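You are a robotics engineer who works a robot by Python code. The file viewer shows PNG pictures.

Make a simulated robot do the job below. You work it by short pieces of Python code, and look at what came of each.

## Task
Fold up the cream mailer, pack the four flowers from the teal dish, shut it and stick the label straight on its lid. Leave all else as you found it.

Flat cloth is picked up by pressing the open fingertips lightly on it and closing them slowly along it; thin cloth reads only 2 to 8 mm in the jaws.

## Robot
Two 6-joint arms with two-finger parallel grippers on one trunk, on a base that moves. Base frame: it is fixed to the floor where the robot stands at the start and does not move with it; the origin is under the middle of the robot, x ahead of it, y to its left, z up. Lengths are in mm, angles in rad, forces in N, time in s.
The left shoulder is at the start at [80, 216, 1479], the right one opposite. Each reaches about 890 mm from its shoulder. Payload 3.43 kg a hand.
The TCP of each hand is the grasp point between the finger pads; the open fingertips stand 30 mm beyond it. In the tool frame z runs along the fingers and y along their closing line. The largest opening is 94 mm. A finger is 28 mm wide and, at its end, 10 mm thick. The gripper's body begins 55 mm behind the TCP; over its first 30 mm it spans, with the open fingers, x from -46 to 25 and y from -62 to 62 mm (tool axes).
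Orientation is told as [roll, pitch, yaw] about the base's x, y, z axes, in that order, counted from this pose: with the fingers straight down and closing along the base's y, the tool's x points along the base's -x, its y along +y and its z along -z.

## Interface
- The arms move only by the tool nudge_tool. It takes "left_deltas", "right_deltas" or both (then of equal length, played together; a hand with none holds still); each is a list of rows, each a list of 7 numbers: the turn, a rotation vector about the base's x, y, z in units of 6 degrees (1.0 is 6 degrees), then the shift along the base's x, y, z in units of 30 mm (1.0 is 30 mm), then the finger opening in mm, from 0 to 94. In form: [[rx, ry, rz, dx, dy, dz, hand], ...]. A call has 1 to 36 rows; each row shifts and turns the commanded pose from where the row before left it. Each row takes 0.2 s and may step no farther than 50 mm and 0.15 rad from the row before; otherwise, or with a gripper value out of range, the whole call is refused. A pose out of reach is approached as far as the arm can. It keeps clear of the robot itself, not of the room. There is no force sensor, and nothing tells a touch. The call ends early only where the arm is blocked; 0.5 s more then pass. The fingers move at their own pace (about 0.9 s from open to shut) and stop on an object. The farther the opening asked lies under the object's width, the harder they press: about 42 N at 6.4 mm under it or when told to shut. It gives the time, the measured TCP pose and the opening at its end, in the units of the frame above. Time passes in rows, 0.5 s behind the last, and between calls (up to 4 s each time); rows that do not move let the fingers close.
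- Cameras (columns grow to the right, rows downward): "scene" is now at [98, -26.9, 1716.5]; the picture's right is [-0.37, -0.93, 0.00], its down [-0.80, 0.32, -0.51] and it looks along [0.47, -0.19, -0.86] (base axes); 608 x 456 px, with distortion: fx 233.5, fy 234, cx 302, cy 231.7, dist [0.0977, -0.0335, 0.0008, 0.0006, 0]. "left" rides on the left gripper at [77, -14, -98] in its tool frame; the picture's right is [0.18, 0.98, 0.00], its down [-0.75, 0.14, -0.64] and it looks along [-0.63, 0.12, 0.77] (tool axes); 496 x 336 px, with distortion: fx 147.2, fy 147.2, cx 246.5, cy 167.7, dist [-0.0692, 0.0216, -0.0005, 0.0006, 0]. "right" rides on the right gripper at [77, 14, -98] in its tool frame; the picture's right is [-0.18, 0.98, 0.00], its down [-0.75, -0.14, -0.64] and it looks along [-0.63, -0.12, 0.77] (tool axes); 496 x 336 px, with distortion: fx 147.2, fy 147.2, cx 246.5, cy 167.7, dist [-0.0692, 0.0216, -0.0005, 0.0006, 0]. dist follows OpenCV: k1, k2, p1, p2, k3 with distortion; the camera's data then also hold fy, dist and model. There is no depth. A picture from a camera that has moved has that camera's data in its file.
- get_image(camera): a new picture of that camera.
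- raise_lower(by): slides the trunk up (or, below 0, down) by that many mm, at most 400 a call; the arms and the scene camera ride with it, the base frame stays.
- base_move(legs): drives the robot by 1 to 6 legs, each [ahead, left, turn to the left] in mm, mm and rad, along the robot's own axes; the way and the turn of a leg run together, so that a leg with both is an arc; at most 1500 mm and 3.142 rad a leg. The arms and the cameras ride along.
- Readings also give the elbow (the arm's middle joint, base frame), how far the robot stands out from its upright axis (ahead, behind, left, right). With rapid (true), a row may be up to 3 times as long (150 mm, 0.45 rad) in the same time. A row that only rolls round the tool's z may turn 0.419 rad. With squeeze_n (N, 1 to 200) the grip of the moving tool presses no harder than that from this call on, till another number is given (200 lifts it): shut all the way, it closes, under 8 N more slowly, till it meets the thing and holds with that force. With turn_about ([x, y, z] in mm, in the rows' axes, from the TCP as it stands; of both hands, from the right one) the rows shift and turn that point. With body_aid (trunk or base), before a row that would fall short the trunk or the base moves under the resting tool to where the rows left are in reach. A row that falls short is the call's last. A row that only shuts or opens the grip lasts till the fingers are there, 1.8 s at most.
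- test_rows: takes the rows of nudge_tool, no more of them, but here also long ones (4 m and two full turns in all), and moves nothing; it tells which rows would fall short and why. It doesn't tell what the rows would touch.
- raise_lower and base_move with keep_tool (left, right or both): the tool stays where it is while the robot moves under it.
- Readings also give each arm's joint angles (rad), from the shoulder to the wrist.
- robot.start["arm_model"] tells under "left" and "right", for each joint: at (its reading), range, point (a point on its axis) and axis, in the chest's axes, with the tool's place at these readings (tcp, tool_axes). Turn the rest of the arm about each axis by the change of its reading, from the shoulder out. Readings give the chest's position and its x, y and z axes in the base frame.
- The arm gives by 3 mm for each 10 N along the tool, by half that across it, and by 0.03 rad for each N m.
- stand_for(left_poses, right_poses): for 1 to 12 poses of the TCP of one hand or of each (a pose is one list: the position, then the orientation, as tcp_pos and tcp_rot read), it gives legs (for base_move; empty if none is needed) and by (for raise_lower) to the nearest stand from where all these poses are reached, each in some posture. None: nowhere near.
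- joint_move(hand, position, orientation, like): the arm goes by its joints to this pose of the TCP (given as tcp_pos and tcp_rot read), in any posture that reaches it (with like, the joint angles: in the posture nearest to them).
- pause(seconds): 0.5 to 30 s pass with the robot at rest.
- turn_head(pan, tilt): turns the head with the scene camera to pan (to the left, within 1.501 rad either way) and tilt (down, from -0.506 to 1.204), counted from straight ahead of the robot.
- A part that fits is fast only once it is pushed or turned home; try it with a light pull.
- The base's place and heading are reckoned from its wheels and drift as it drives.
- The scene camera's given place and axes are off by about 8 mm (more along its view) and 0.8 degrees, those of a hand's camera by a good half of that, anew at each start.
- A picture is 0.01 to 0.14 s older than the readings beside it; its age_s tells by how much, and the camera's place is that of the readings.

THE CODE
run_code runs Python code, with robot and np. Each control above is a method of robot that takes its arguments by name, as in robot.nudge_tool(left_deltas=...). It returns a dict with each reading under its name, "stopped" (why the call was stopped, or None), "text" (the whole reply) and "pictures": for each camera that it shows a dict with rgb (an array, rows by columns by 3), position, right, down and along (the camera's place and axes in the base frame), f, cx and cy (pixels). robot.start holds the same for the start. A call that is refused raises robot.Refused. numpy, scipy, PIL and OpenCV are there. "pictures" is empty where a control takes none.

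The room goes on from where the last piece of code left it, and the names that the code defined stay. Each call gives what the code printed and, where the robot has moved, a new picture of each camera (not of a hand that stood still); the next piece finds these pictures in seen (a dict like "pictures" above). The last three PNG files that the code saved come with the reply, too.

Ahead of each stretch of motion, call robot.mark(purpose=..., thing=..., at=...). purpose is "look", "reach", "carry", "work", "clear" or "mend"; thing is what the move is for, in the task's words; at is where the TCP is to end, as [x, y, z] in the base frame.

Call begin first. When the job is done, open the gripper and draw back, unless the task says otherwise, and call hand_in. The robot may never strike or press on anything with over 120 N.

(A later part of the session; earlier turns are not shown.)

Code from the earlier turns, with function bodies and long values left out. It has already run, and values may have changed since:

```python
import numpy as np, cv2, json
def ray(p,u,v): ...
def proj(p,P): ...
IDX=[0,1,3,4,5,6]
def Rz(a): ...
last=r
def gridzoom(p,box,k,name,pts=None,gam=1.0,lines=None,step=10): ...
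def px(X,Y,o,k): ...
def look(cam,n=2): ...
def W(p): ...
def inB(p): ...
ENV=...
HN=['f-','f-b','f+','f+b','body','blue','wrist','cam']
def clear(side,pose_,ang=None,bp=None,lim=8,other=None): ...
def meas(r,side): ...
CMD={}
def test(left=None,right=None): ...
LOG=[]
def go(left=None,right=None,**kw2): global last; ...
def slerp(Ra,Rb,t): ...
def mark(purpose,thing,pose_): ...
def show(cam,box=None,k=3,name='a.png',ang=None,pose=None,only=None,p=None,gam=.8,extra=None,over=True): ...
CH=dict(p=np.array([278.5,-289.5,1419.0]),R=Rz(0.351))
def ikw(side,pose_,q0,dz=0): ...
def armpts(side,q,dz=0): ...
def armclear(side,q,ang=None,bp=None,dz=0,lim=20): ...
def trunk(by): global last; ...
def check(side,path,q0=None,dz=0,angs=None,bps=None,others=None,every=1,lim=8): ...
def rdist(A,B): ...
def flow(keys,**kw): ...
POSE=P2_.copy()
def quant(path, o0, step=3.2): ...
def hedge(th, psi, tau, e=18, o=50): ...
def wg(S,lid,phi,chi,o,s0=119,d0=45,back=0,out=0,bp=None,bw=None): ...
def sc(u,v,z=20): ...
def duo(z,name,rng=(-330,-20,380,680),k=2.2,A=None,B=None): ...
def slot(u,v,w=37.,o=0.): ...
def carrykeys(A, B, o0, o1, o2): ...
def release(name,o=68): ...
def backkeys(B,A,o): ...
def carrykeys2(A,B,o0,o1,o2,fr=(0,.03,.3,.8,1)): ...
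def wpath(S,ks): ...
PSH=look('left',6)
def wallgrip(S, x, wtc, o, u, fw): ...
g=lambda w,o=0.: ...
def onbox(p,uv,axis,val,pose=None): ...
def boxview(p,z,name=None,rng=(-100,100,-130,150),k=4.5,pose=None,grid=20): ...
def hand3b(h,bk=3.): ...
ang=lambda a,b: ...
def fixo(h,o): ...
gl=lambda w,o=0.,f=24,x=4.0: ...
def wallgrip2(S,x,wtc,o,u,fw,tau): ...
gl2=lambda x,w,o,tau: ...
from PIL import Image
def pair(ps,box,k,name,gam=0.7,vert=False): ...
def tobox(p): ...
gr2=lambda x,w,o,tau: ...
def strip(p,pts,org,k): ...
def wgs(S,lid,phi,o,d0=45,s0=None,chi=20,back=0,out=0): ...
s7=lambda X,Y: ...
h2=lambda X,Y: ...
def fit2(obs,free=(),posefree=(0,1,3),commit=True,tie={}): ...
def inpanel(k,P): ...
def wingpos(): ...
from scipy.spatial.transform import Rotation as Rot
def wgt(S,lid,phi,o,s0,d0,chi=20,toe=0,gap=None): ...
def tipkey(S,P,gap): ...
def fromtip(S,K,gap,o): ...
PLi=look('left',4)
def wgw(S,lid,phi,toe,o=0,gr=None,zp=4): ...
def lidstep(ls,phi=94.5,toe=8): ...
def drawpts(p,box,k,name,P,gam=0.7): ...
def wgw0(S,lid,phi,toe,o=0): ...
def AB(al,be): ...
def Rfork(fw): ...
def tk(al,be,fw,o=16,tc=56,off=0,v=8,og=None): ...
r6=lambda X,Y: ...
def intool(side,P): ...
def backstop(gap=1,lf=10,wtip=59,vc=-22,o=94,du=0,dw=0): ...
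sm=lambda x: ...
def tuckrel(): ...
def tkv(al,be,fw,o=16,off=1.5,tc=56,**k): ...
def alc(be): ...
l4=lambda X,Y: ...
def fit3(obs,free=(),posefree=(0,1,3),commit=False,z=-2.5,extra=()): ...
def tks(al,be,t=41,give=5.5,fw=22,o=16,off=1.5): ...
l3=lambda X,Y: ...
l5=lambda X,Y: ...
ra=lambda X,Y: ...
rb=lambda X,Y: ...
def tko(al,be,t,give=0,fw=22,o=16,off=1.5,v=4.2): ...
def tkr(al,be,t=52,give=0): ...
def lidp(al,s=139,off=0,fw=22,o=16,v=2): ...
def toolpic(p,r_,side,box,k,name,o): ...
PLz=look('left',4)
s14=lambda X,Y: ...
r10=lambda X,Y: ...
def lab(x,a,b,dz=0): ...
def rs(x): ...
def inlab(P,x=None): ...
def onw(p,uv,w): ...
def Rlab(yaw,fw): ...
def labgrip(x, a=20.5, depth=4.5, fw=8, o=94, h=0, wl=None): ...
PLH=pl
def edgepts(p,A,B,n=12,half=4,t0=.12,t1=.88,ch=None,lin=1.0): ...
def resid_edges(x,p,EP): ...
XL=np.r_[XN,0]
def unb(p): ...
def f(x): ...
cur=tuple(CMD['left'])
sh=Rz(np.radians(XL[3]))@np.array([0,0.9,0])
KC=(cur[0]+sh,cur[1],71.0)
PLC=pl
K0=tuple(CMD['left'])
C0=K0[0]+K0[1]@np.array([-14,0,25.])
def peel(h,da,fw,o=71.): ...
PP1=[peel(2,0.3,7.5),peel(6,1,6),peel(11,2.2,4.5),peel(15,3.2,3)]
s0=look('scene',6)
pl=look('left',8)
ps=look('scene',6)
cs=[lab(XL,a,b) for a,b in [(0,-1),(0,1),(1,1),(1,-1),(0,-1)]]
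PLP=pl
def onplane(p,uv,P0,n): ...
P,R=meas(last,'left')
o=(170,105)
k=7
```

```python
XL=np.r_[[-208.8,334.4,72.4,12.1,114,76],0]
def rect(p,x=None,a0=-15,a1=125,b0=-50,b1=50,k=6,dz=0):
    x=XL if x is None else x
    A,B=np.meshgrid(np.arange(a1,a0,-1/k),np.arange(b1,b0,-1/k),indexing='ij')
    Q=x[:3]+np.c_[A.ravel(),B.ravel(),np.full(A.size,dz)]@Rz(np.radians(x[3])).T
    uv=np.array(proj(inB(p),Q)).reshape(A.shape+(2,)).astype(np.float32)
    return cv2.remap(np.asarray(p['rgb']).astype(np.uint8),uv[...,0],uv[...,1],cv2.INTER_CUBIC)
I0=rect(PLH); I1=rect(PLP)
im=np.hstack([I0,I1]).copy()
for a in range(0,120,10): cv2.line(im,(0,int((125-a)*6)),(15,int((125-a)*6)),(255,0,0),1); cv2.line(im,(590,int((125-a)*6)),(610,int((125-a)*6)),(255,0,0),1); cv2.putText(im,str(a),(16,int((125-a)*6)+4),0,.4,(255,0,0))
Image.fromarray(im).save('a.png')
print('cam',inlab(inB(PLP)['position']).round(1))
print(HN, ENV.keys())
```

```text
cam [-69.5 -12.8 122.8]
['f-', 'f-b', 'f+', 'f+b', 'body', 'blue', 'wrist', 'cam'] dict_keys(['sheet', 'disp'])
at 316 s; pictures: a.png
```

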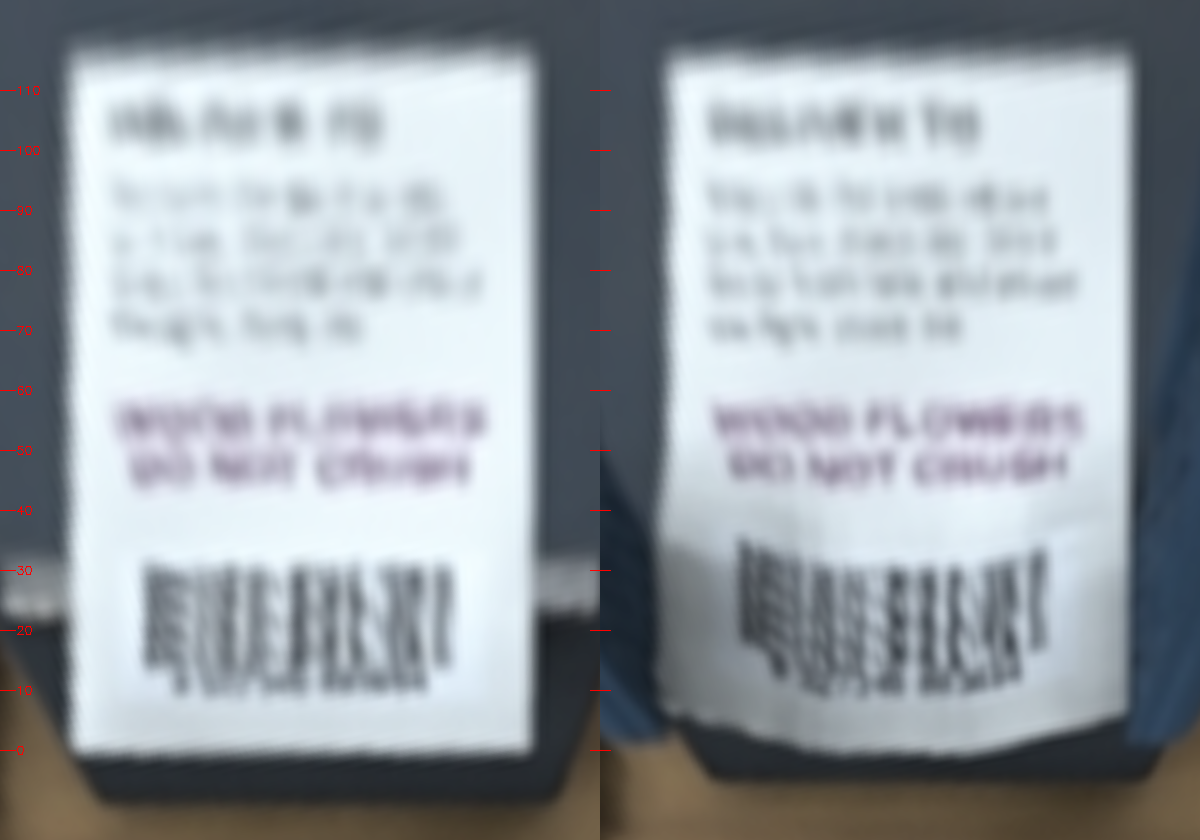

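```python
for i,(c,r_) in enumerate(LOG):
    s=''
    for sd in('left','right'):
        if c[sd][2]<12: s+=f" {sd[0]} cmd{c[sd][2]:.0f} meas{r_[sd+'_opening']:.1f} P{np.round(c[sd][0])}"
    if s: print(i,round(r_['t'],1),s)
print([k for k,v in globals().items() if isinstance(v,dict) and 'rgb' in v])
```

```text
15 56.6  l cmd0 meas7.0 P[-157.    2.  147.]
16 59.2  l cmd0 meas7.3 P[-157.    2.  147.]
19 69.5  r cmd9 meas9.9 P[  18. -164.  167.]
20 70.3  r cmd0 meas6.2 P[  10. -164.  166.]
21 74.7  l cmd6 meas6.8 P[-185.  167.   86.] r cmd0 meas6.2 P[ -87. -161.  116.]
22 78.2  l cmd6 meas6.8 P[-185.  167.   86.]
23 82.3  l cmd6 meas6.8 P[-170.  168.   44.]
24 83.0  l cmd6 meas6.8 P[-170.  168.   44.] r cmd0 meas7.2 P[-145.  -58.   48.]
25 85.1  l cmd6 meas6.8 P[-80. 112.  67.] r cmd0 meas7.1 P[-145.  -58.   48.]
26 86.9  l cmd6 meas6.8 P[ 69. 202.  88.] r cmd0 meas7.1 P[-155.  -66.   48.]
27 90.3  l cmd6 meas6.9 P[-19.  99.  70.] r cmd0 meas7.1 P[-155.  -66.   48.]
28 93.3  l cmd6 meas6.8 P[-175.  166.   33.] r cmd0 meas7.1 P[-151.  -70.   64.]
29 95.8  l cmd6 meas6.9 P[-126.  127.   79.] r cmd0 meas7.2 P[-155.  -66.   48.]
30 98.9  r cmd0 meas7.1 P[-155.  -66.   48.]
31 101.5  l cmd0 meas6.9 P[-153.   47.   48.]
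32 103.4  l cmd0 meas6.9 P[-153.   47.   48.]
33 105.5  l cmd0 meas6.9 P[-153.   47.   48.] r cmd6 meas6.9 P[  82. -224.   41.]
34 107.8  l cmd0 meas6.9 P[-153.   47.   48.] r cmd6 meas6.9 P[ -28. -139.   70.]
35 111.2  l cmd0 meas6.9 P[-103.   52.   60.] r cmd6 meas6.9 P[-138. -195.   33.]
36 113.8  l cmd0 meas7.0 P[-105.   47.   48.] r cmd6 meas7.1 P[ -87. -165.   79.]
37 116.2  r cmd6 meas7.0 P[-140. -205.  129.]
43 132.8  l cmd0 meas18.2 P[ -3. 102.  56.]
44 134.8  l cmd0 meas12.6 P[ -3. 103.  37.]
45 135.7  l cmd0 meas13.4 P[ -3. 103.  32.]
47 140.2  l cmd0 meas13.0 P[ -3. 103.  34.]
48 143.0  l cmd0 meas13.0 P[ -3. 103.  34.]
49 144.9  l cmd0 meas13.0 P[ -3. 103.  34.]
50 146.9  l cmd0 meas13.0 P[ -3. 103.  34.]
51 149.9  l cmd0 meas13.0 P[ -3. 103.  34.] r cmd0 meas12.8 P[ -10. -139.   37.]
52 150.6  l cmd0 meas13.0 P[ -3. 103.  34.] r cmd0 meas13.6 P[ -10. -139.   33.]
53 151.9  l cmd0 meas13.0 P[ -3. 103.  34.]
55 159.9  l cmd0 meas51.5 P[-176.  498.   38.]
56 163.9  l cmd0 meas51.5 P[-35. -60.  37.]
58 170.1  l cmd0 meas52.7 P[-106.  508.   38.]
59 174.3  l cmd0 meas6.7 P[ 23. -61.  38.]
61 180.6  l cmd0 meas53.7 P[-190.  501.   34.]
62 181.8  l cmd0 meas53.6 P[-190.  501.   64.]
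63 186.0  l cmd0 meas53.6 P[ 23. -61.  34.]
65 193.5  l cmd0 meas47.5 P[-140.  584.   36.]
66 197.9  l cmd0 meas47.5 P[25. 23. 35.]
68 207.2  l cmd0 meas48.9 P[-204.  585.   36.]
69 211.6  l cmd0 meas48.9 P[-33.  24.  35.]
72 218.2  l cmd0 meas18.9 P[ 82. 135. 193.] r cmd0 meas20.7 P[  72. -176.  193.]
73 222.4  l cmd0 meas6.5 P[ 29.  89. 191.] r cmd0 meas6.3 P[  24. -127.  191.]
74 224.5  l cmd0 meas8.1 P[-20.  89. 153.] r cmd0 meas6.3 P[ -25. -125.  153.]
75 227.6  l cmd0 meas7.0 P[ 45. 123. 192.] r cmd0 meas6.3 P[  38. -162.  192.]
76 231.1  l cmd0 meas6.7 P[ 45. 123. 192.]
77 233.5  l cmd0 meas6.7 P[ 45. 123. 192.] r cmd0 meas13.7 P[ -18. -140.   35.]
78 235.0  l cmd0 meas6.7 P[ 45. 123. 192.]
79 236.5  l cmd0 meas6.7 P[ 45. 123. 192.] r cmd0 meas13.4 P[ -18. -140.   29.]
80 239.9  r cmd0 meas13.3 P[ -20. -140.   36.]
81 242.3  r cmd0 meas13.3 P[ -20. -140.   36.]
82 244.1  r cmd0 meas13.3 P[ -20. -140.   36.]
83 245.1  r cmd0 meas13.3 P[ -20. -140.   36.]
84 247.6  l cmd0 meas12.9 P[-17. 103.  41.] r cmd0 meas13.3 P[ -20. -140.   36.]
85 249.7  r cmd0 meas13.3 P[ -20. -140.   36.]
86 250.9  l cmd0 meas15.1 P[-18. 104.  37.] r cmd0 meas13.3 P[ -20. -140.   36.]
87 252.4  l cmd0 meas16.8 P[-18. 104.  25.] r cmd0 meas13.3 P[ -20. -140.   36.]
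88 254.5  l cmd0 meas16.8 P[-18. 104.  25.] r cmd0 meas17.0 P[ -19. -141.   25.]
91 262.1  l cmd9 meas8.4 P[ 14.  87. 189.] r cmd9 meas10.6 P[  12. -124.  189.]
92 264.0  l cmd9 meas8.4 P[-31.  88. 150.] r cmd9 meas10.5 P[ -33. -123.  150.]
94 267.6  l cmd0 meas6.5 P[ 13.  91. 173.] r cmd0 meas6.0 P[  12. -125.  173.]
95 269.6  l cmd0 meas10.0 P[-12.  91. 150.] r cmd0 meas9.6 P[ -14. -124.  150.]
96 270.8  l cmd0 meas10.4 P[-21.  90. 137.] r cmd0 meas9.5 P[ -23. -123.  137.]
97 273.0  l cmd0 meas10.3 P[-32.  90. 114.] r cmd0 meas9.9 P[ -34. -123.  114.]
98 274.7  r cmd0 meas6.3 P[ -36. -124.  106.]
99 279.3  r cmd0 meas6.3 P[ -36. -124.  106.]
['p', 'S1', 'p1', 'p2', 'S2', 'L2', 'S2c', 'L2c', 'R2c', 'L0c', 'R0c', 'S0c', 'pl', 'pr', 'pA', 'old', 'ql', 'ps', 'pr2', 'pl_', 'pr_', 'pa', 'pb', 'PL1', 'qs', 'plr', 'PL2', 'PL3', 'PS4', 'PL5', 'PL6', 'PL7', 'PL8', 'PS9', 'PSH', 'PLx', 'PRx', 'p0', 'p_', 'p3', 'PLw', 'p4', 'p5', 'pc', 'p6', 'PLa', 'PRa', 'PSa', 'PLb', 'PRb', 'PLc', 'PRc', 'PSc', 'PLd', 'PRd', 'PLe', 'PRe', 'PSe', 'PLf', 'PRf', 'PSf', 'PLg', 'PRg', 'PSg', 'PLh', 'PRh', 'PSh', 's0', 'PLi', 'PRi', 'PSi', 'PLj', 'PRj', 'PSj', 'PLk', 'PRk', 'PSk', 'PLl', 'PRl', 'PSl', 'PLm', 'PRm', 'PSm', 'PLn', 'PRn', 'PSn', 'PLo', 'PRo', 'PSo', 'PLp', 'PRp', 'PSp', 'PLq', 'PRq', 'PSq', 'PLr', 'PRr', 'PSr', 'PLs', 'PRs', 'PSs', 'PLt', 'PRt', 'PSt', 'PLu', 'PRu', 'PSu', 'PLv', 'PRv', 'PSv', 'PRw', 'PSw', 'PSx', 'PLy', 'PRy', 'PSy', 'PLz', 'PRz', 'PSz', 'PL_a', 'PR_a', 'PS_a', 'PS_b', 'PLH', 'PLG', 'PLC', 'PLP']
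at 316 s; pictures: none, as the robot has not moved
```

```python
names=[k for k,v in globals().items() if isinstance(v,dict) and 'rgb' in v and v['rgb'].shape[0]==336 and k.startswith('P')]
tiles=[]
for n_ in names:
    im=np.asarray(globals()[n_]['rgb']).astype(np.uint8)[115:225,190:305].copy(); cv2.putText(im,n_,(2,10),0,.35,(255,255,0)); tiles.append(im)
while len(tiles)%10: tiles.append(np.zeros_like(tiles[0]))
Image.fromarray(np.vstack([np.hstack(tiles[i:i+10]) for i in range(0,len(tiles),10)])).save('a.png')
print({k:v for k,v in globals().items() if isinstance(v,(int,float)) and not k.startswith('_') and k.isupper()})
for i in (15,16,20,21,24,25,31,35,36):
    c=LOG[i][0]; print(i,[(sd,np.round(c[sd][0]).tolist(),np.round(c[sd][1][:,2],2).tolist(),np.round(c[sd][1][:,1],2).tolist()) for sd in ('left','right') if c[sd][2]==0])
```

```text
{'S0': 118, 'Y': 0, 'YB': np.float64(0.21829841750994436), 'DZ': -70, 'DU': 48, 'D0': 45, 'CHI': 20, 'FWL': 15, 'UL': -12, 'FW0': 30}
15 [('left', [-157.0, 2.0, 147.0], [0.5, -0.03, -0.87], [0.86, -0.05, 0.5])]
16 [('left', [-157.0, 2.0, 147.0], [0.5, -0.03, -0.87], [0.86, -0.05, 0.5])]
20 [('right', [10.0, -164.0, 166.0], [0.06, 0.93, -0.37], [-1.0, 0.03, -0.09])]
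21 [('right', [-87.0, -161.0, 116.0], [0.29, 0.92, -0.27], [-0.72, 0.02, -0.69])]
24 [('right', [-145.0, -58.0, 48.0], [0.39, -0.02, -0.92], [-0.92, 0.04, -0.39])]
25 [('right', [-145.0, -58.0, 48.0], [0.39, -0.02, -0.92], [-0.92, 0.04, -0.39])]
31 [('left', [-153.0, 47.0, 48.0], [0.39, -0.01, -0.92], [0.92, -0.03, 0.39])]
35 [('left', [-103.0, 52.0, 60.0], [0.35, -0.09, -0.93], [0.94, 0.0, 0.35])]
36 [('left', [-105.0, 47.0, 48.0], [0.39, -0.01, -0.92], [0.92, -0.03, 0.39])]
at 316 s; pictures: a.png
```

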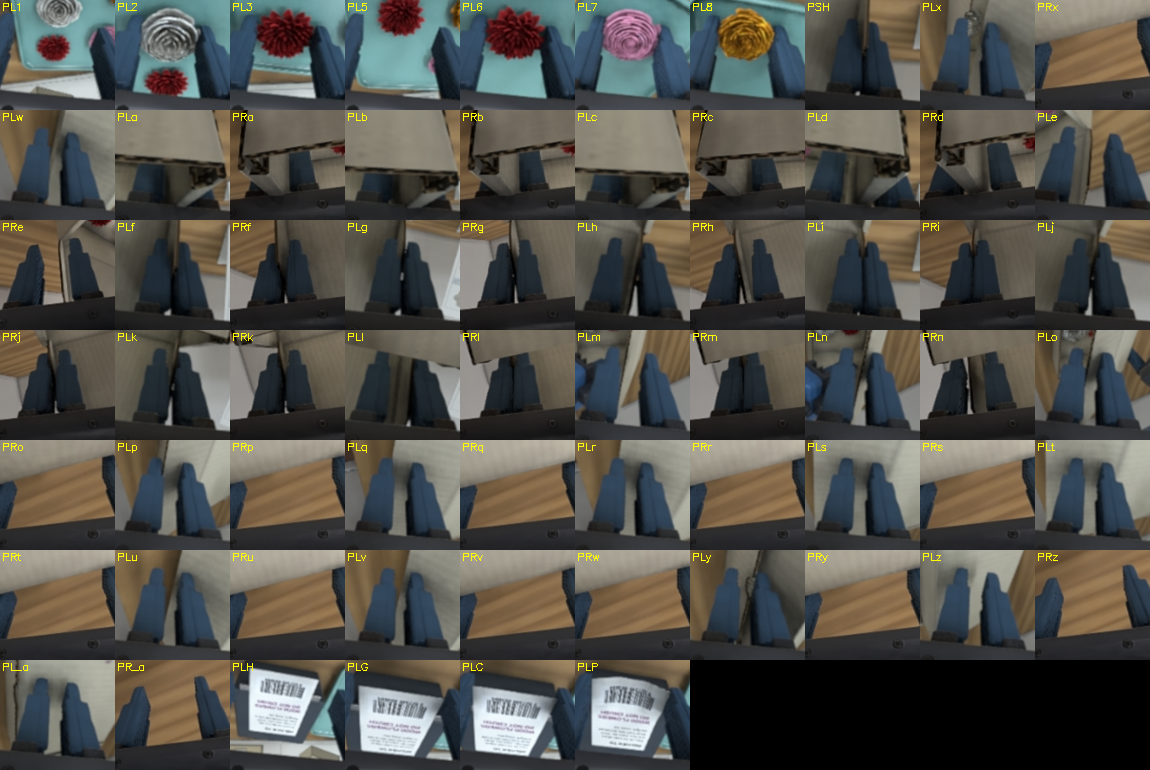

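```python
def toolproj(p,side,Q):
    # project tool-frame points with the nominal camera mount
    sgn=-1 if side=='left' else 1
    C=np.array([77,14*sgn,-98.]); r=np.array([-.18*sgn,.98,0]); d=np.array([-.75,-.14*sgn,-.64]); al=np.array([-.63,-.12*sgn,.77])
    return None
q=inB(PLP); P,R=meas(last,'left')
camT=(R.T@(q['position']-P)); print(camT.round(1))
def tp(Q): return np.array(proj(q,P+np.array(Q,float)@R.T)).reshape(-1,2)
def tooldraw(p,o,box,k,gam=.5):
    L=[]
    for z in (30,20,10,0,-10,-20,-30,-40):
        L.append((tp([[14,-o/2-3,z],[14,-o/2,z]]),(255,0,0) if z else (0,255,0))); L.append((tp([[14,o/2+3,z],[14,o/2,z]]),(255,0,0) if z else (0,255,0)))
    return gridzoom(p,box,k,None,gam=gam,lines=L)
Image.fromarray(np.hstack([tooldraw(PSH,6.6,(225,125,275,215),9),tooldraw(PLi,6.5,(225,125,275,215),9),tooldraw(PLz,16,(225,125,275,215),9)])).save('a.png')
L=[(tp([[-14,47,z],[14,47,z]]),(255,0,0) if z else (0,255,0)) for z in (30,20,10,0,-10,-20,-30)]
Image.fromarray(np.hstack([gridzoom(PLH,(280,135,350,225),9,None,gam=.45,lines=L),gridzoom(PLH,(280,135,350,225),9,None,gam=.45)])).save('b.png')
```

```text
[ 73.  -12.3 -88.4]
at 316 s; pictures: a.png, b.png
```

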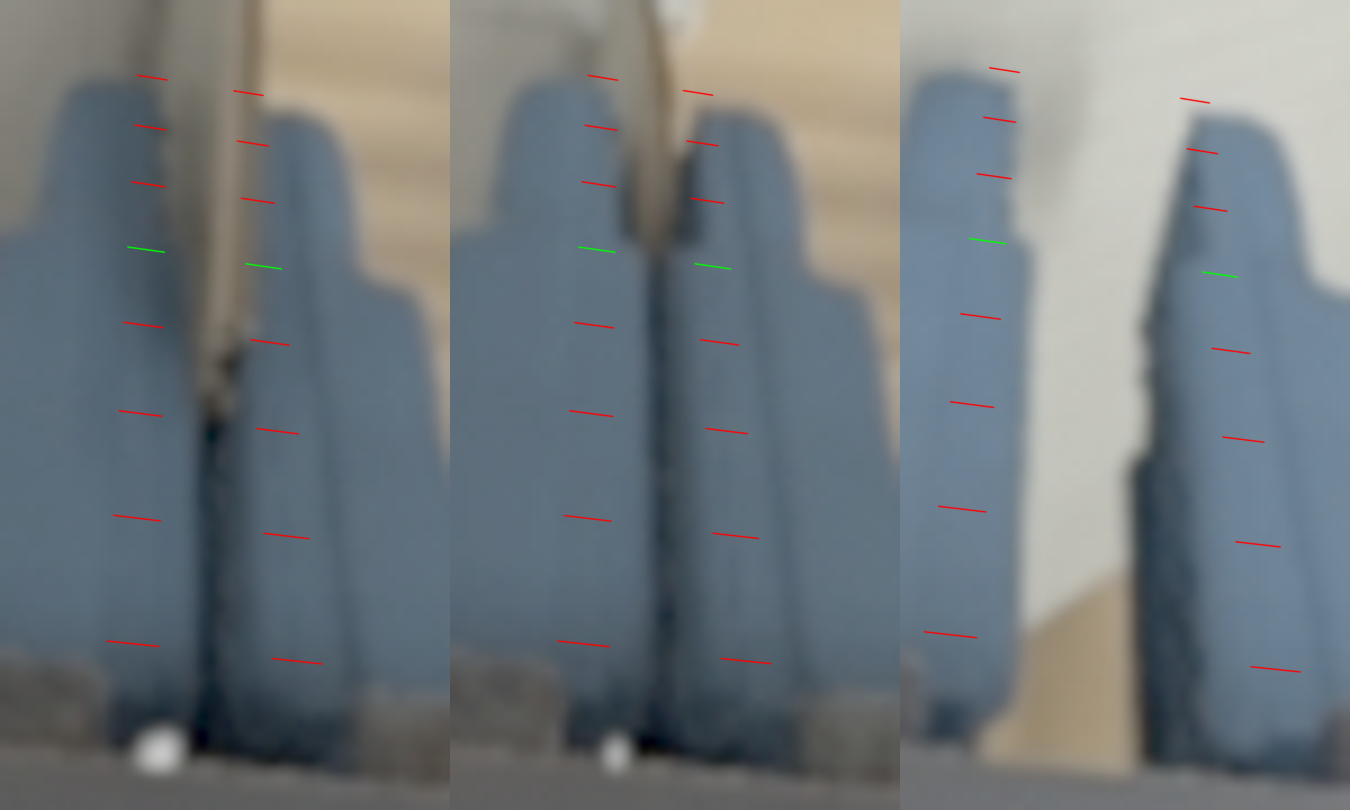

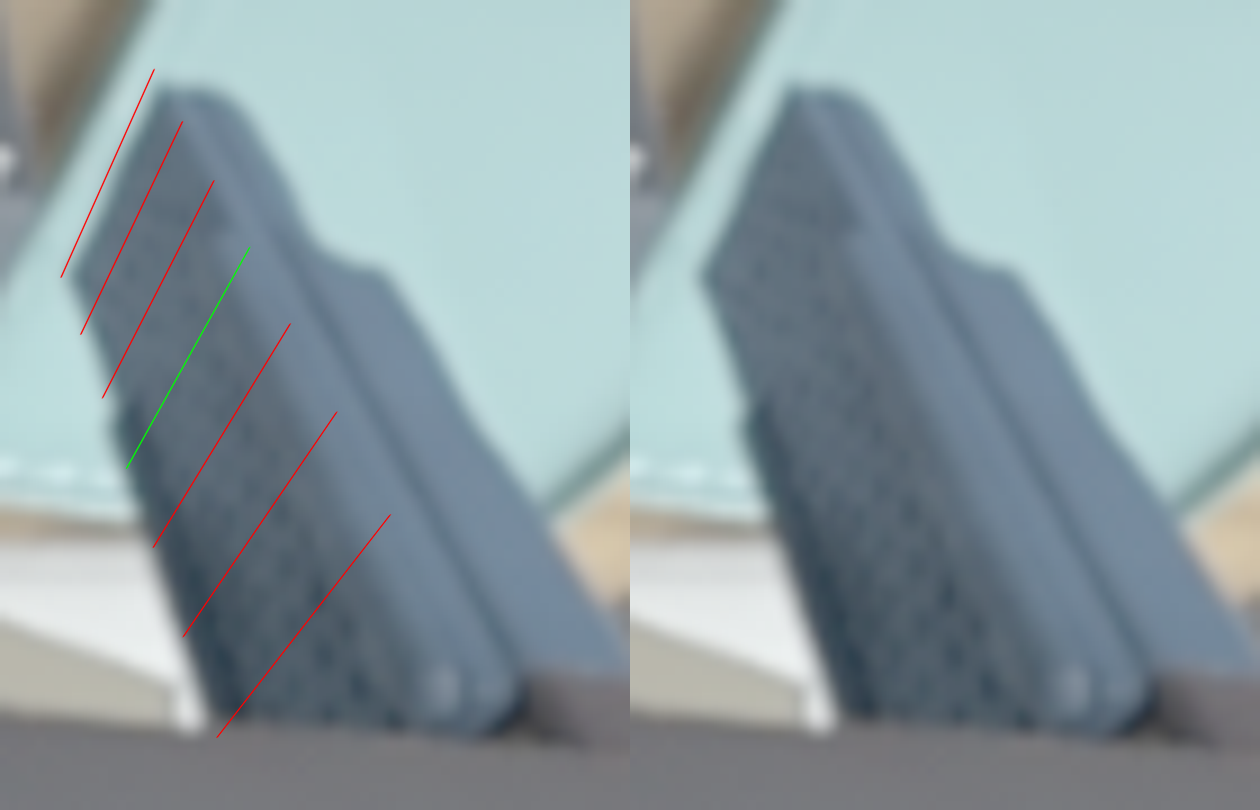

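```python
def Rside(phi,th,gam=0,yaw=None,hand='left'):
    # phi: turn from 'across the label' toward 'along it'; th: pitch down; gam: near end raised about the label's width axis
    f,t=np.radians(phi),np.radians(th); sg=-1 if hand=='left' else 1
    z=np.array([np.sin(f)*np.cos(t),sg*np.cos(f)*np.cos(t),-np.sin(t)])
    x=np.array([-np.cos(f),sg*np.sin(f),0.]); R=np.c_[x,np.cross(z,x),z]
    return Rz(np.radians(XL[3] if yaw is None else yaw))@Rot.from_rotvec([0,np.radians(gam),0]).as_matrix()@R
def sidegrip(phi,th,a=22,bt=-12,ht=0,o=40,hand='left'):
    # far tip corner (x=-14,z=29) at (a,bt,ht) in the label frame
    R=Rside(phi,th,hand=hand); C=XL[:3]+Rz(np.radians(XL[3]))@np.array([a,bt,ht])
    return (C-R@np.array([-14,0,29.]),R,o)
ql=np.array(last['left_joint angles']); qr=np.array(last['right_joint angles'])
def via(side,q,A,B,n=8,dz=0,sh=np.zeros(3)):
    for t in np.linspace(0,1,n+1)[1:]:
        q,e=ikw(side,(A[0]+(B[0]-A[0])*t-sh,slerp(A[1],B[1],t),0),q,dz)
    return q,e
for dz in (0,80):
  for phi in (0,10,20,30,45,90):
    for th in (10,20):
        K=sidegrip(phi,th); q,e=via('left',ql,tuple(CMD['left']),K,dz=dz); p=armpts('left',q,dz)
        print('dz',dz,'phi',phi,'th',th,'q',q[IDX].round(2),'err %.0f'%e,'elbow',p[2].round(0),'wr',p[4].round(0))
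# dish rim
gridzoom(PLH,(260,105,410,205),8,'a.png',gam=.8)
```

```text
dz 0 phi 0 th 10 q [ 0.94  0.29  0.83  0.92 -2.01 -0.76] err 58 elbow [-376.  317.  287.] wr [-248.  554.  114.]
dz 0 phi 0 th 20 q [ 0.92  0.19  1.12  0.88 -2.01 -0.66] err 55 elbow [-391.  284.  274.] wr [-246.  543.  154.]
dz 0 phi 10 th 10 q [ 1.01  0.18  0.99  1.03 -2.01 -0.64] err 43 elbow [-401.  285.  273.] wr [-285.  537.  114.]
dz 0 phi 10 th 20 q [ 0.99  0.09  1.23  0.96 -2.01 -0.56] err 34 elbow [-411.  258.  266.] wr [-281.  527.  153.]
dz 0 phi 20 th 10 q [ 1.07  0.07  1.13  1.12 -2.01 -0.55] err 21 elbow [-420.  252.  264.] wr [-319.  515.  113.]
dz 0 phi 20 th 20 q [ 1.05 -0.    1.34  1.03 -2.01 -0.47] err 10 elbow [-428.  228.  261.] wr [-314.  506.  153.]
dz 0 phi 30 th 10 q [ 1.13 -0.03  1.24  1.19 -1.99 -0.49] err 0 elbow [-435.  218.  260.] wr [-350.  489.  113.]
dz 0 phi 30 th 20 q [ 1.1  -0.1   1.44  1.09 -1.94 -0.41] err 0 elbow [-441.  196.  259.] wr [-343.  481.  152.]
dz 0 phi 45 th 10 q [ 1.21 -0.19  1.4   1.27 -1.83 -0.43] err 0 elbow [-449.  164.  260.] wr [-386.  441.  113.]
dz 0 phi 45 th 20 q [ 1.17 -0.24  1.58  1.15 -1.77 -0.33] err 0 elbow [-455.  145.  263.] wr [-377.  435.  152.]
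dz 0 phi 90 th 10 q [ 0.98 -0.61  1.65  1.77 -0.91 -0.54] err 0 elbow [-520.   36.  305.] wr [-407.  265.  113.]
dz 0 phi 90 th 20 q [ 0.88 -0.65  1.81  1.49 -0.75 -0.23] err 0 elbow [-542.   32.  313.] wr [-397.  267.  152.]
dz 80 phi 0 th 10 q [ 0.94  0.39  0.46  0.77 -2.01 -1.02] err 30 elbow [-360.  345.  382.] wr [-257.  532.  144.]
dz 80 phi 0 th 20 q [ 0.92  0.41  0.45  0.72 -1.89 -1.01] err 0 elbow [-353.  350.  386.] wr [-245.  539.  153.]
dz 80 phi 10 th 10 q [ 1.01  0.52  0.1   0.82 -1.82 -1.12] err 19 elbow [-353.  387.  407.] wr [-288.  527.  127.]
dz 80 phi 10 th 20 q [ 0.98  0.25  0.72  0.83 -1.9  -0.86] err 0 elbow [-386.  309.  362.] wr [-280.  526.  153.]
dz 80 phi 20 th 10 q [ 1.07  0.37  0.33  0.95 -1.82 -1.01] err 0 elbow [-383.  349.  379.] wr [-319.  515.  113.]
dz 80 phi 20 th 20 q [ 1.05  0.13  0.89  0.93 -1.86 -0.76] err 0 elbow [-410.  273.  349.] wr [-313.  506.  153.]
dz 80 phi 30 th 10 q [ 1.13  0.16  0.68  1.07 -1.83 -0.84] err 0 elbow [-413.  286.  352.] wr [-350.  489.  113.]
dz 80 phi 30 th 20 q [ 1.1   0.02  1.03  1.01 -1.8  -0.67] err 0 elbow [-427.  238.  342.] wr [-343.  481.  153.]
dz 80 phi 45 th 10 q [ 1.21 -0.03  0.92  1.21 -1.73 -0.73] err 0 elbow [-436.  221.  340.] wr [-386.  441.  113.]
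dz 80 phi 45 th 20 q [ 1.17 -0.13  1.19  1.12 -1.66 -0.58] err 0 elbow [-445.  184.  339.] wr [-377.  435.  153.]
dz 80 phi 90 th 10 q [ 0.98 -0.45  1.25  1.94 -0.98 -0.82] err 0 elbow [-497.   84.  361.] wr [-407.  265.  113.]
dz 80 phi 90 th 20 q [ 0.88 -0.52  1.46  1.73 -0.76 -0.56] err 0 elbow [-520.   69.  370.] wr [-397.  267.  152.]
at 316 s; pictures: a.png
```

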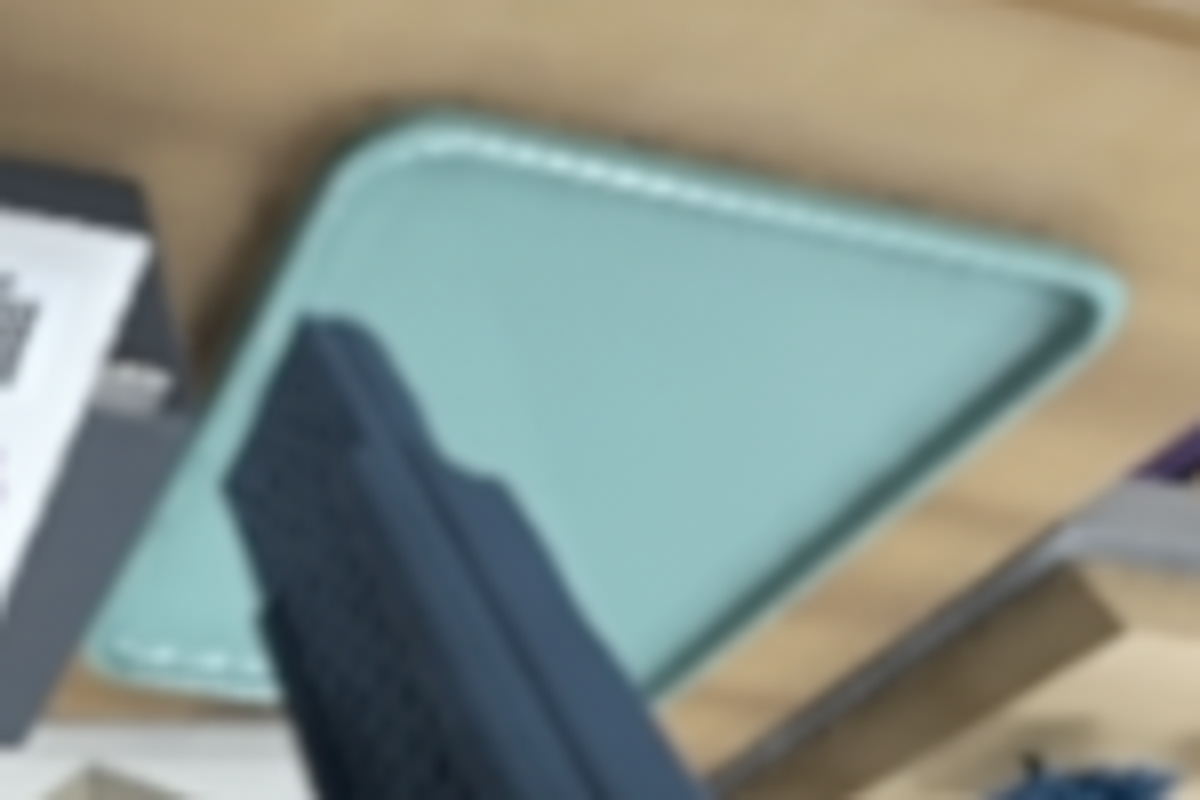

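```python
RL=Rz(np.radians(XL[3]))
def L2W(Q): return XL[:3]+np.array(Q,float)@RL.T
def boxpts(ar,br,hr,st=4):
    g=[np.linspace(r[0],r[1],max(2,int((r[1]-r[0])/st)+1)) for r in (ar,br,hr)]
    X=np.array(np.meshgrid(*g,indexing='ij')).reshape(3,-1).T
    on=(np.isclose(X[:,0],ar[0])|np.isclose(X[:,0],ar[1])|np.isclose(X[:,1],br[0])|np.isclose(X[:,1],br[1])|np.isclose(X[:,2],hr[1]))
    return X[on]
ENV['disp']=L2W(boxpts((31.5,137),(-58,58),(-72,-.5),5))
ENV['bar']=L2W(boxpts((24,32),(-51.5,51.5),(-8,-.5),3))
o_=(260,105);k_=8
dc=[inlab(onw(PLH,px(*XY,o_,k_),14)) for XY in [(240,330),(440,108),(1100,252),(1128,295),(700,675),(85,650)]]; print(np.round(dc))
ENV['dish']=L2W(boxpts((-5,190),(92,290),(-60,-54),8))
def setmid(phi,th,a,b,h,o,gam=0):
    # far tip corner (x=-14,z=29, mid plane) at (a,b,h)
    R=Rside(phi,th,gam); return (L2W([a,b,h])-R@np.array([-14,0,29.]),R,o)
def peelS(KG,l,psi,gam):
    # rigid motion of the gripped near end: near-end centre goes to (l(1-cos psi), l sin psi), turned by gam
    Rg=RL@Rot.from_rotvec([0,np.radians(gam),0]).as_matrix()@RL.T; N0=XL[:3]; ps=np.radians(psi)
    N1=L2W([l*(1-np.cos(ps)),0,l*np.sin(ps)])
    return (N1+Rg@(KG[0]-N0),Rg@KG[1],KG[2])
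def placeS(KG,phi,gam,hfar=0,af=0):
    # label straight, inclined by gam, far edge at its place on the lid
    R=Rside(phi,0,gam,yaw=POSE[3]); Rl=Rz(np.radians(POSE[3]))@Rot.from_rotvec([0,np.radians(gam),0]).as_matrix()
    t=inlab(KG[0]); t[2]=0
    F=np.array([-1+57+af,-38,80+hfar]); return (F+Rl@(t-[114,0,0]),R,0)
for dz,phi,th in [(0,30,20),(0,27,22),(50,20,15),(70,15,15),(80,15,12),(80,20,12)]:
    KG=setmid(phi,th,22,-17,0,0); print('--- dz',dz,'phi',phi,'th',th,'TCP in label',inlab(KG[0]).round(1))
    q=ql; A=tuple(CMD['left'])
    for nm,K in [('pre',setmid(phi,25,22-55*np.tan(np.radians(phi))*.5,48,10,50)),('grip',KG),('p30',peelS(KG,30,40,30)),('p70',peelS(KG,70,40,40)),('p125',peelS(KG,125,40,40)),('place45',placeS(KG,phi,45)),('place55',placeS(KG,phi,55,-15))]:
        q,e=via('left',q,A,K,dz=dz); A=K; c=clear('left',K,lim=12); c.update(armclear('left',q,dz=dz))
        print(nm,K[0].round(0),q[IDX].round(2),'ERR%.0f'%e if e>1 else '',c)
```

```text
[[ 55.  85. -58.]
 [ -2. 101. -58.]
 [ -3. 249. -58.]
 [  5. 265. -58.]
 [147. 272. -58.]
 [174.  89. -58.]]
--- dz 0 phi 30 th 20 TCP in label [-3.7 -0.4  9.9]
pre [-241.  393.   95.] [ 1.21 -0.01  1.44  0.99 -2.01 -0.42] ERR12 {}
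grip [-212.  333.   82.] [ 1.1  -0.11  1.46  1.09 -1.94 -0.4 ]  {'disp': ('f-', 8.9), 'bar': ('f-', 1.6)}
p30 [-200.  336.  102.] [ 0.94 -0.05  1.58  0.91 -2.01  0.17] ERR7 {'disp': ('f+', 9.3), 'bar': ('f+', 3.6)}
p70 [-189.  338.  127.] [ 0.88 -0.    1.63  0.9  -2.01  0.41] ERR32 {}
p125 [-177.  341.  163.] [ 0.86  0.03  1.72  0.96 -2.01  0.53] ERR45 {}
place45 [-27. -38. 163.] [-0.29 -0.02  1.63  1.14 -1.08  0.96]  {}
place55 [-12. -38. 161.] [-0.28  0.06  1.57  1.08 -1.18  1.15]  {}
--- dz 0 phi 27 th 22 TCP in label [-2.7  0.6 10.9]
pre [-238.  395.   95.] [ 1.19  0.02  1.41  0.97 -2.01 -0.44] ERR19 {}
grip [-212.  334.   83.] [ 1.07 -0.09  1.46  1.05 -1.96 -0.41]  {'disp': ('f-', 9.0), 'bar': ('f-', 1.6)}
p30 [-199.  337.  102.] [ 0.92 -0.02  1.55  0.89 -2.01  0.15] ERR18 {'disp': ('f+', 9.4), 'bar': ('f+', 3.6)}
p70 [-188.  339.  127.] [ 0.86  0.03  1.59  0.88 -2.01  0.39] ERR43 {}
p125 [-176.  342.  163.] [ 0.84  0.06  1.67  0.95 -2.01  0.51] ERR58 {}
place45 [-27. -37. 163.] [-0.27 -0.    1.59  1.2  -1.12  0.91]  {}
place55 [-11. -37. 161.] [-0.26  0.07  1.53  1.15 -1.2   1.09]  {}
--- dz 50 phi 20 th 15 TCP in label [-0.7  4.5  7.5]
pre [-233.  399.   95.] [ 1.14  0.15  1.09  0.86 -2.01 -0.66]  {'disp': ('f+', 23.0)}
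grip [-210.  339.   80.] [ 1.05  0.11  0.97  1.   -1.95 -0.69]  {'disp': ('f-', 9.2), 'bar': ('f+', 1.7)}
p30 [-200.  341.   99.] [ 0.95  0.11  1.13  0.9  -2.01 -0.1 ] ERR3 {'disp': ('f+', 9.2), 'bar': ('f+', 3.1)}
p70 [-190.  343.  124.] [ 0.9   0.12  1.21  0.9  -2.01  0.14] ERR22 {}
p125 [-177.  346.  159.] [ 0.88  0.12  1.33  0.97 -2.01  0.27] ERR38 {}
place45 [-25. -33. 161.] [-0.23  0.08  1.27  1.39 -1.19  0.61]  {}
place55 [-10. -33. 159.] [-0.22  0.15  1.2   1.34 -1.23  0.79]  {}
--- dz 70 phi 15 th 15 TCP in label [1.2 6.4 7.5]
pre [-229.  401.   95.] [ 1.11  0.24  0.89  0.79 -1.97 -0.78]  {'disp': ('f+', 19.5)}
grip [-209.  341.   80.] [ 1.02  0.22  0.72  0.93 -1.92 -0.83]  {'disp': ('f-', 9.3), 'bar': ('f+', 1.8)}
p30 [-199.  343.   98.] [ 0.93  0.22  0.87  0.84 -1.99 -0.24]  {'disp': ('f+', 9.2), 'bar': ('f+', 3.0)}
p70 [-188.  345.  122.] [ 0.88  0.22  0.97  0.86 -2.01  0.01] ERR18 {}
p125 [-176.  348.  158.] [ 0.86  0.2   1.13  0.93 -2.01  0.14] ERR37 {}
place45 [-24. -31. 160.] [-0.21  0.17  1.05  1.48 -1.27  0.45]  {}
place55 [ -9. -31. 157.] [-0.2   0.24  0.96  1.44 -1.29  0.62]  {}
--- dz 80 phi 15 th 12 TCP in label [1.1 6.8 6. ]
pre [-229.  401.   95.] [ 1.11  0.27  0.81  0.77 -1.93 -0.82]  {'disp': ('f+', 19.5)}
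grip [-209.  341.   78.] [ 1.03  0.37  0.38  0.9  -1.84 -0.99]  {'disp': ('f-', 9.3), 'bar': ('f+', 1.8)}
p30 [-199.  343.   96.] [ 0.95  0.27  0.72  0.85 -1.95 -0.31]  {'disp': ('f+', 9.1), 'bar': ('f+', 3.0)}
p70 [-190.  345.  121.] [ 0.9   0.24  0.87  0.87 -2.01 -0.04] ERR7 {'disp': ('body', 23.8)}
p125 [-177.  348.  157.] [ 0.88  0.21  1.05  0.95 -2.01  0.1 ] ERR27 {}
place45 [-24. -31. 160.] [-0.2   0.19  0.99  1.49 -1.27  0.41]  {}
place55 [ -9. -31. 157.] [-0.2   0.26  0.9   1.46 -1.29  0.57]  {}
--- dz 80 phi 20 th 12 TCP in label [-0.9  4.9  6. ]
pre [-233.  399.   95.] [ 1.14  0.21  0.9   0.82 -1.92 -0.77]  {'disp': ('f+', 23.0)}
grip [-211.  339.   78.] [ 1.06  0.26  0.57  0.97 -1.86 -0.9 ]  {'disp': ('f-', 9.2), 'bar': ('f+', 1.7)}
p30 [-201.  341.   97.] [ 0.97  0.18  0.89  0.89 -1.93 -0.24]  {'disp': ('f+', 9.1), 'bar': ('f+', 3.1)}
p70 [-191.  343.  123.] [ 0.92  0.17  1.02  0.89 -2.    0.03]  {}
p125 [-178.  346.  158.] [ 0.89  0.14  1.18  0.95 -2.01  0.16] ERR16 {}
place45 [-25. -33. 161.] [-0.23  0.12  1.12  1.44 -1.17  0.5 ]  {}
place55 [-10. -33. 159.] [-0.22  0.19  1.05  1.38 -1.21  0.68]  {}
at 316 s; pictures: none, as the robot has not moved
```

```python
print(last['trunk travel left (down, up)'])
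for dz,phi,th,psi,gam in [(80,20,12,35,25),(80,22,12,35,30),(80,22,15,35,30),(80,24,14,35,30)]:
    KG=setmid(phi,th,22,-17,0,0); print('--- dz',dz,'phi',phi,'th',th,psi,gam)
    q=ql; A=tuple(CMD['left'])
    for nm,K in [('pre',setmid(phi,25,22-55*np.tan(np.radians(phi))*.5,48,10,50)),('grip',KG),('p30',peelS(KG,30,psi,gam*.8)),('p70',peelS(KG,70,psi,gam)),('p100',peelS(KG,100,psi,gam)),('p125',peelS(KG,125,psi,gam))]:
        q,e=via('left',q,A,K,dz=dz); A=K; c=clear('left',K,lim=12); c.update(armclear('left',q,dz=dz))
        print(nm,K[0].round(0),q[IDX].round(2),'ERR%.0f'%e if e>1 else '',c)
```

```text
[-756.0, 84.0]
--- dz 80 phi 20 th 12 35 25
pre [-233.  399.   95.] [ 1.14  0.21  0.9   0.82 -1.92 -0.77]  {'disp': ('f+', 23.0)}
grip [-211.  339.   78.] [ 1.06  0.26  0.57  0.97 -1.86 -0.9 ]  {'disp': ('f-', 9.2), 'bar': ('f+', 1.7)}
p30 [-203.  341.   96.] [ 1.    0.17  0.86  0.93 -1.92 -0.42]  {'disp': ('f+', 8.8), 'bar': ('f+', 2.4)}
p70 [-196.  342.  118.] [ 0.97  0.14  1.01  0.95 -1.98 -0.24]  {'disp': ('f+', 23.6)}
p100 [-190.  343.  136.] [ 0.96  0.12  1.1   0.98 -2.   -0.17]  {}
p125 [-186.  344.  150.] [ 0.95  0.11  1.16  1.   -2.01 -0.11] ERR6 {}
--- dz 80 phi 22 th 12 35 30
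pre [-235.  398.   95.] [ 1.16  0.18  0.93  0.83 -1.91 -0.75]  {'disp': ('f+', 24.4)}
grip [-211.  338.   78.] [ 1.07  0.23  0.62  0.99 -1.86 -0.87]  {'disp': ('f-', 9.1), 'bar': ('f+', 1.7)}
p30 [-203.  340.   96.] [ 1.    0.14  0.93  0.92 -1.91 -0.32]  {'disp': ('f+', 9.1), 'bar': ('f+', 2.7)}
p70 [-196.  341.  119.] [ 0.96  0.12  1.06  0.93 -1.97 -0.13]  {'disp': ('f+', 22.5)}
p100 [-190.  342.  136.] [ 0.95  0.1   1.14  0.96 -2.   -0.06]  {}
p125 [-186.  343.  150.] [ 0.94  0.09  1.21  0.99 -2.01 -0.01] ERR3 {}
--- dz 80 phi 22 th 15 35 30
pre [-235.  398.   95.] [ 1.16  0.18  0.93  0.83 -1.91 -0.75]  {'disp': ('f+', 24.4)}
grip [-211.  338.   80.] [ 1.07  0.17  0.76  0.98 -1.86 -0.81]  {'disp': ('f-', 9.1), 'bar': ('f+', 1.7)}
p30 [-203.  340.   97.] [ 0.98  0.13  0.99  0.89 -1.91 -0.29]  {'disp': ('f+', 9.2), 'bar': ('f+', 2.7)}
p70 [-195.  341.  120.] [ 0.94  0.11  1.11  0.9  -1.97 -0.11]  {'disp': ('f+', 22.7)}
p100 [-189.  342.  137.] [ 0.93  0.1   1.19  0.93 -2.   -0.04]  {}
p125 [-185.  343.  151.] [ 0.92  0.09  1.24  0.95 -2.01  0.01] ERR4 {}
--- dz 80 phi 24 th 14 35 30
pre [-236.  396.   95.] [ 1.17  0.16  0.97  0.85 -1.91 -0.73]  {}
grip [-212.  337.   79.] [ 1.08  0.16  0.76  1.   -1.85 -0.81]  {'disp': ('f-', 9.1), 'bar': ('f+', 1.7)}
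p30 [-203.  339.   97.] [ 0.99  0.1   1.02  0.91 -1.9  -0.28]  {'disp': ('f+', 9.2), 'bar': ('f+', 2.8)}
p70 [-196.  340.  120.] [ 0.96  0.09  1.14  0.92 -1.95 -0.09]  {'disp': ('f+', 22.7)}
p100 [-190.  341.  137.] [ 0.94  0.07  1.22  0.94 -1.98 -0.03]  {}
p125 [-186.  342.  151.] [ 0.94  0.06  1.27  0.97 -2.    0.02]  {}
at 316 s; pictures: none, as the robot has not moved
```

```python
cur=tuple(CMD['left'])
robot.mark(purpose='mend',thing='label',at=[float(v) for v in W(cur[0]+[0,0,80]).round(0)])
r=go(left=[(cur[0]+[0,0,1],cur[1],80.),(cur[0]+[0,0,3],cur[1],80.)])
r=trunk(80)
pl=look('left',8); ps=look('scene',6); PLT=pl
cs=[lab(XL,a,b) for a,b in [(0,-1),(0,1),(1,1),(1,-1),(0,-1)]]
drawpts(pl,(200,85,290,165),12,'a.png',[cs])
Image.fromarray(np.hstack([rect(PLH),rect(pl)])).save('b.png')
```

```text
left: cmd [-200.4  335.7  114. ] meas-cmd [-0.7  0.9  0.6] fk-cmd [-0.   0.9  0.3] rot [-0.3 -0.2  0.2] open 80.1 (cmd 80) q [ 0.42 -0.23  2.1   0.02 -1.82 -0.34]
right: cmd [150. -70. 150.] meas-cmd [ 1.1  1.8 -0.1] fk-cmd [0.8 1.7 0.6] rot [0.1 0.3 0.3] open 50.1 (cmd 50) q [-0.1   0.58  1.14  0.17 -1.68  0.26]
t 317.0 stopped None chest [280.9, -289.6, 1423.7]
left: cmd [-200.4  335.7  194. ] meas-cmd [-0.3  2.6 -1.6] fk-cmd [0.1 1.7 1.4] rot [-0.3 -0.2  0.2] open 80.1 (cmd 80) q [ 0.42 -0.23  2.09  0.02 -1.82 -0.34]
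right: cmd [150. -70. 230.] meas-cmd [ 0.7  2.  -0.4] fk-cmd [0.8 2.  1.6] rot [0.1 0.3 0.3] open 50.1 (cmd 50) q [-0.1   0.58  1.14  0.17 -1.68  0.26]
t 318.6 stopped None chest [281.3, -289.1, 1505.8]
at 319 s; pictures: scene, right, left, a.png, b.png
```

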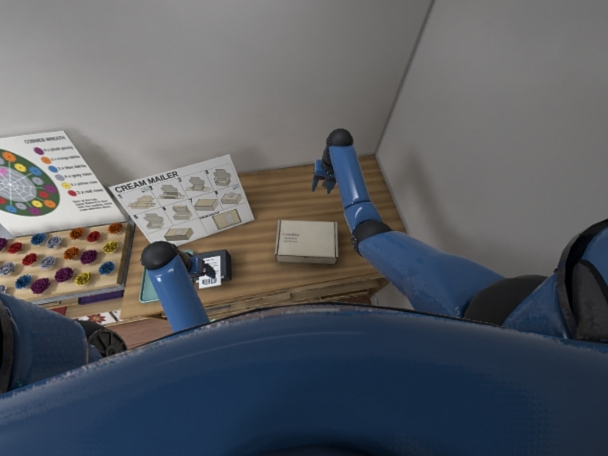

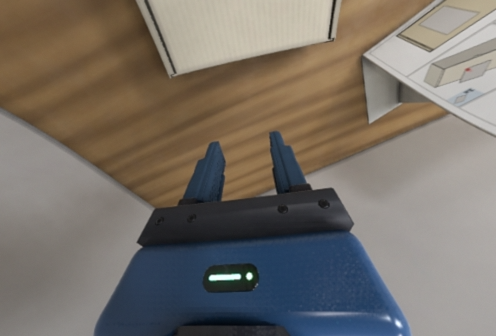

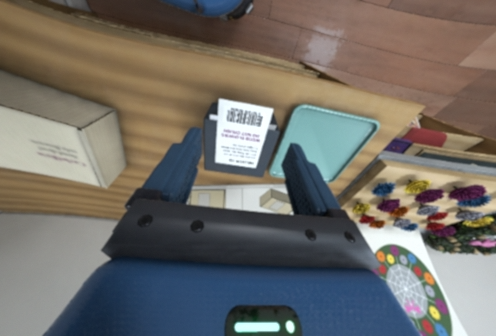

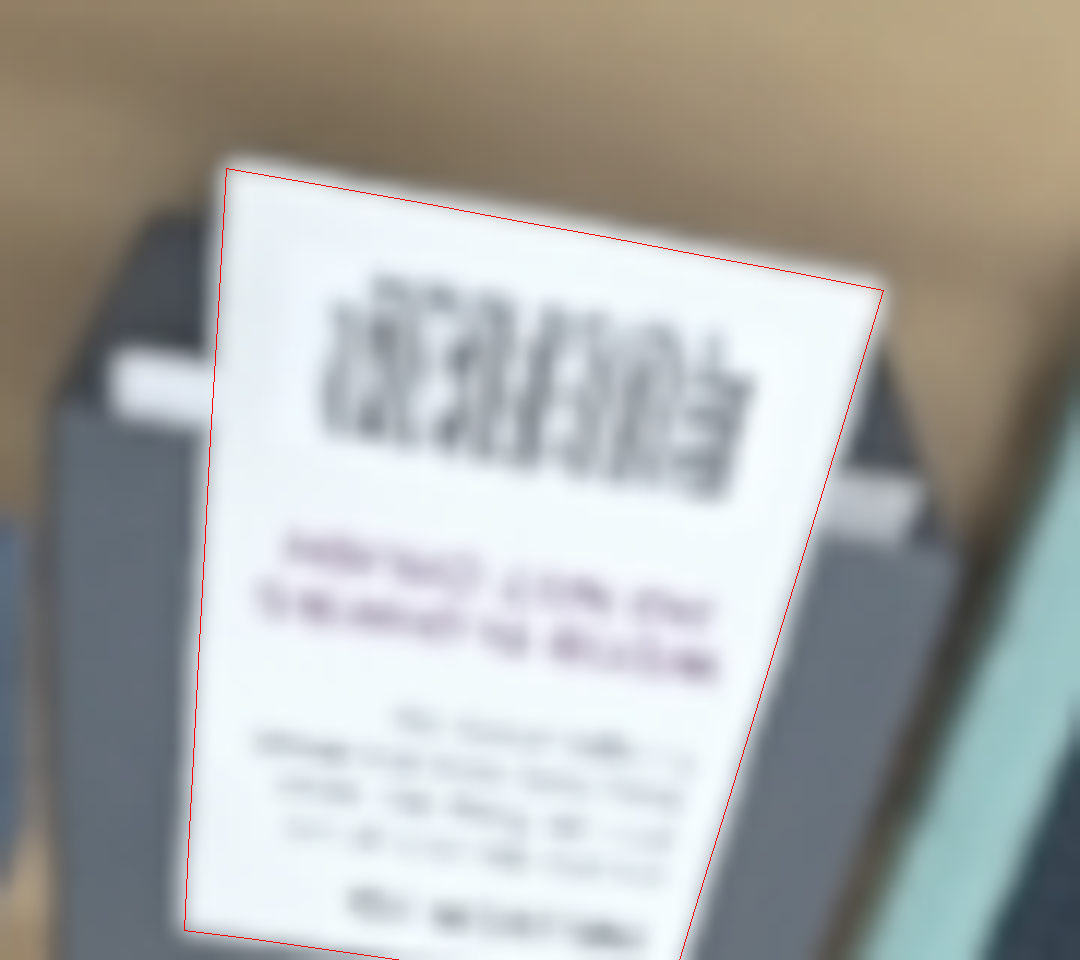

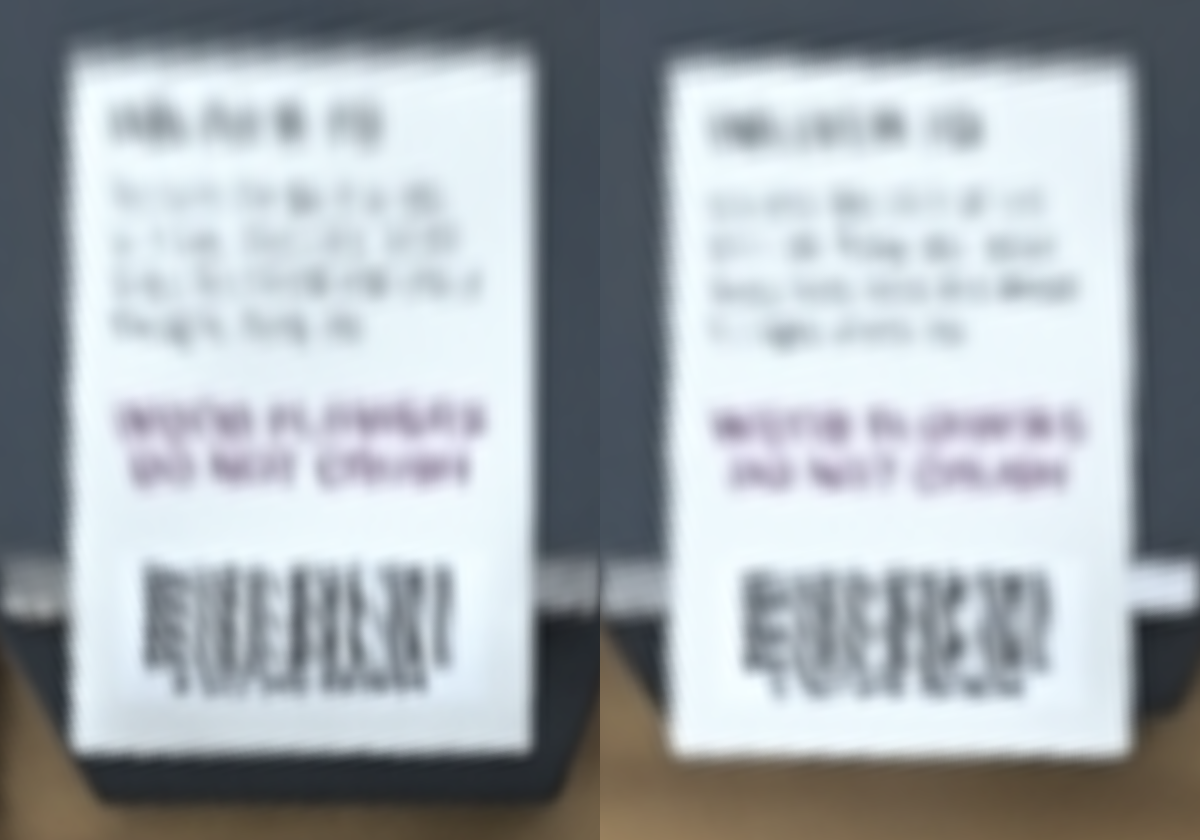

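```python
CH['p']=np.array(last['chest position'],float)
ENV['label']=L2W(boxpts((0,114),(-38,38),(-.3,0),3))
K1=setmid(22,58,12,40,62,64); K2=setmid(22,22,8,50,11,46)
PA=quant(flow([tuple(CMD['left']),K1,K2],vmax=34,wmax=.14),80)
check('left',PA,lim=15)
test(left=PA)
```

```text
l 0 [-203.  340.  192.] o80 q [ 0.47 -0.23  2.08  0.07 -1.82 -0.34]  dq0.04 
l 1 [-208.  350.  186.] o76 q [ 0.58 -0.21  2.04  0.17 -1.83 -0.34]  dq0.11 
l 2 [-213.  360.  181.] o76 q [ 0.69 -0.19  1.99  0.27 -1.85 -0.34]  dq0.11 
l 3 [-219.  369.  174.] o69 q [ 0.79 -0.16  1.92  0.37 -1.87 -0.34]  dq0.10 
l 4 [-223.  377.  165.] o66 q [ 0.88 -0.13  1.83  0.47 -1.88 -0.34]  dq0.10 
l 5 [-227.  384.  154.] o62 q [ 0.97 -0.09  1.72  0.57 -1.9  -0.38]  dq0.11 
l 6 [-231.  389.  141.] o58 q [ 1.04 -0.05  1.57  0.66 -1.92 -0.45]  dq0.14 
l 7 [-233.  393.  127.] o54 q [ 1.1   0.01  1.4   0.73 -1.93 -0.54]  dq0.17 
l 8 [-236.  396.  113.] o51 q [ 1.14  0.09  1.19  0.79 -1.94 -0.64]  dq0.21 
l 9 [-237.  399.   99.] o51 q [ 1.17  0.18  0.94  0.83 -1.93 -0.75]  dq0.25 
l 10 [-238.  399.   94.] o46 q [ 1.18  0.22  0.83  0.84 -1.93 -0.8 ]  dq0.11 
left_deltas 11 rows, max step 15.0 mm 0.136 rad
every row is in reach
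at 319 s; pictures: scene
```

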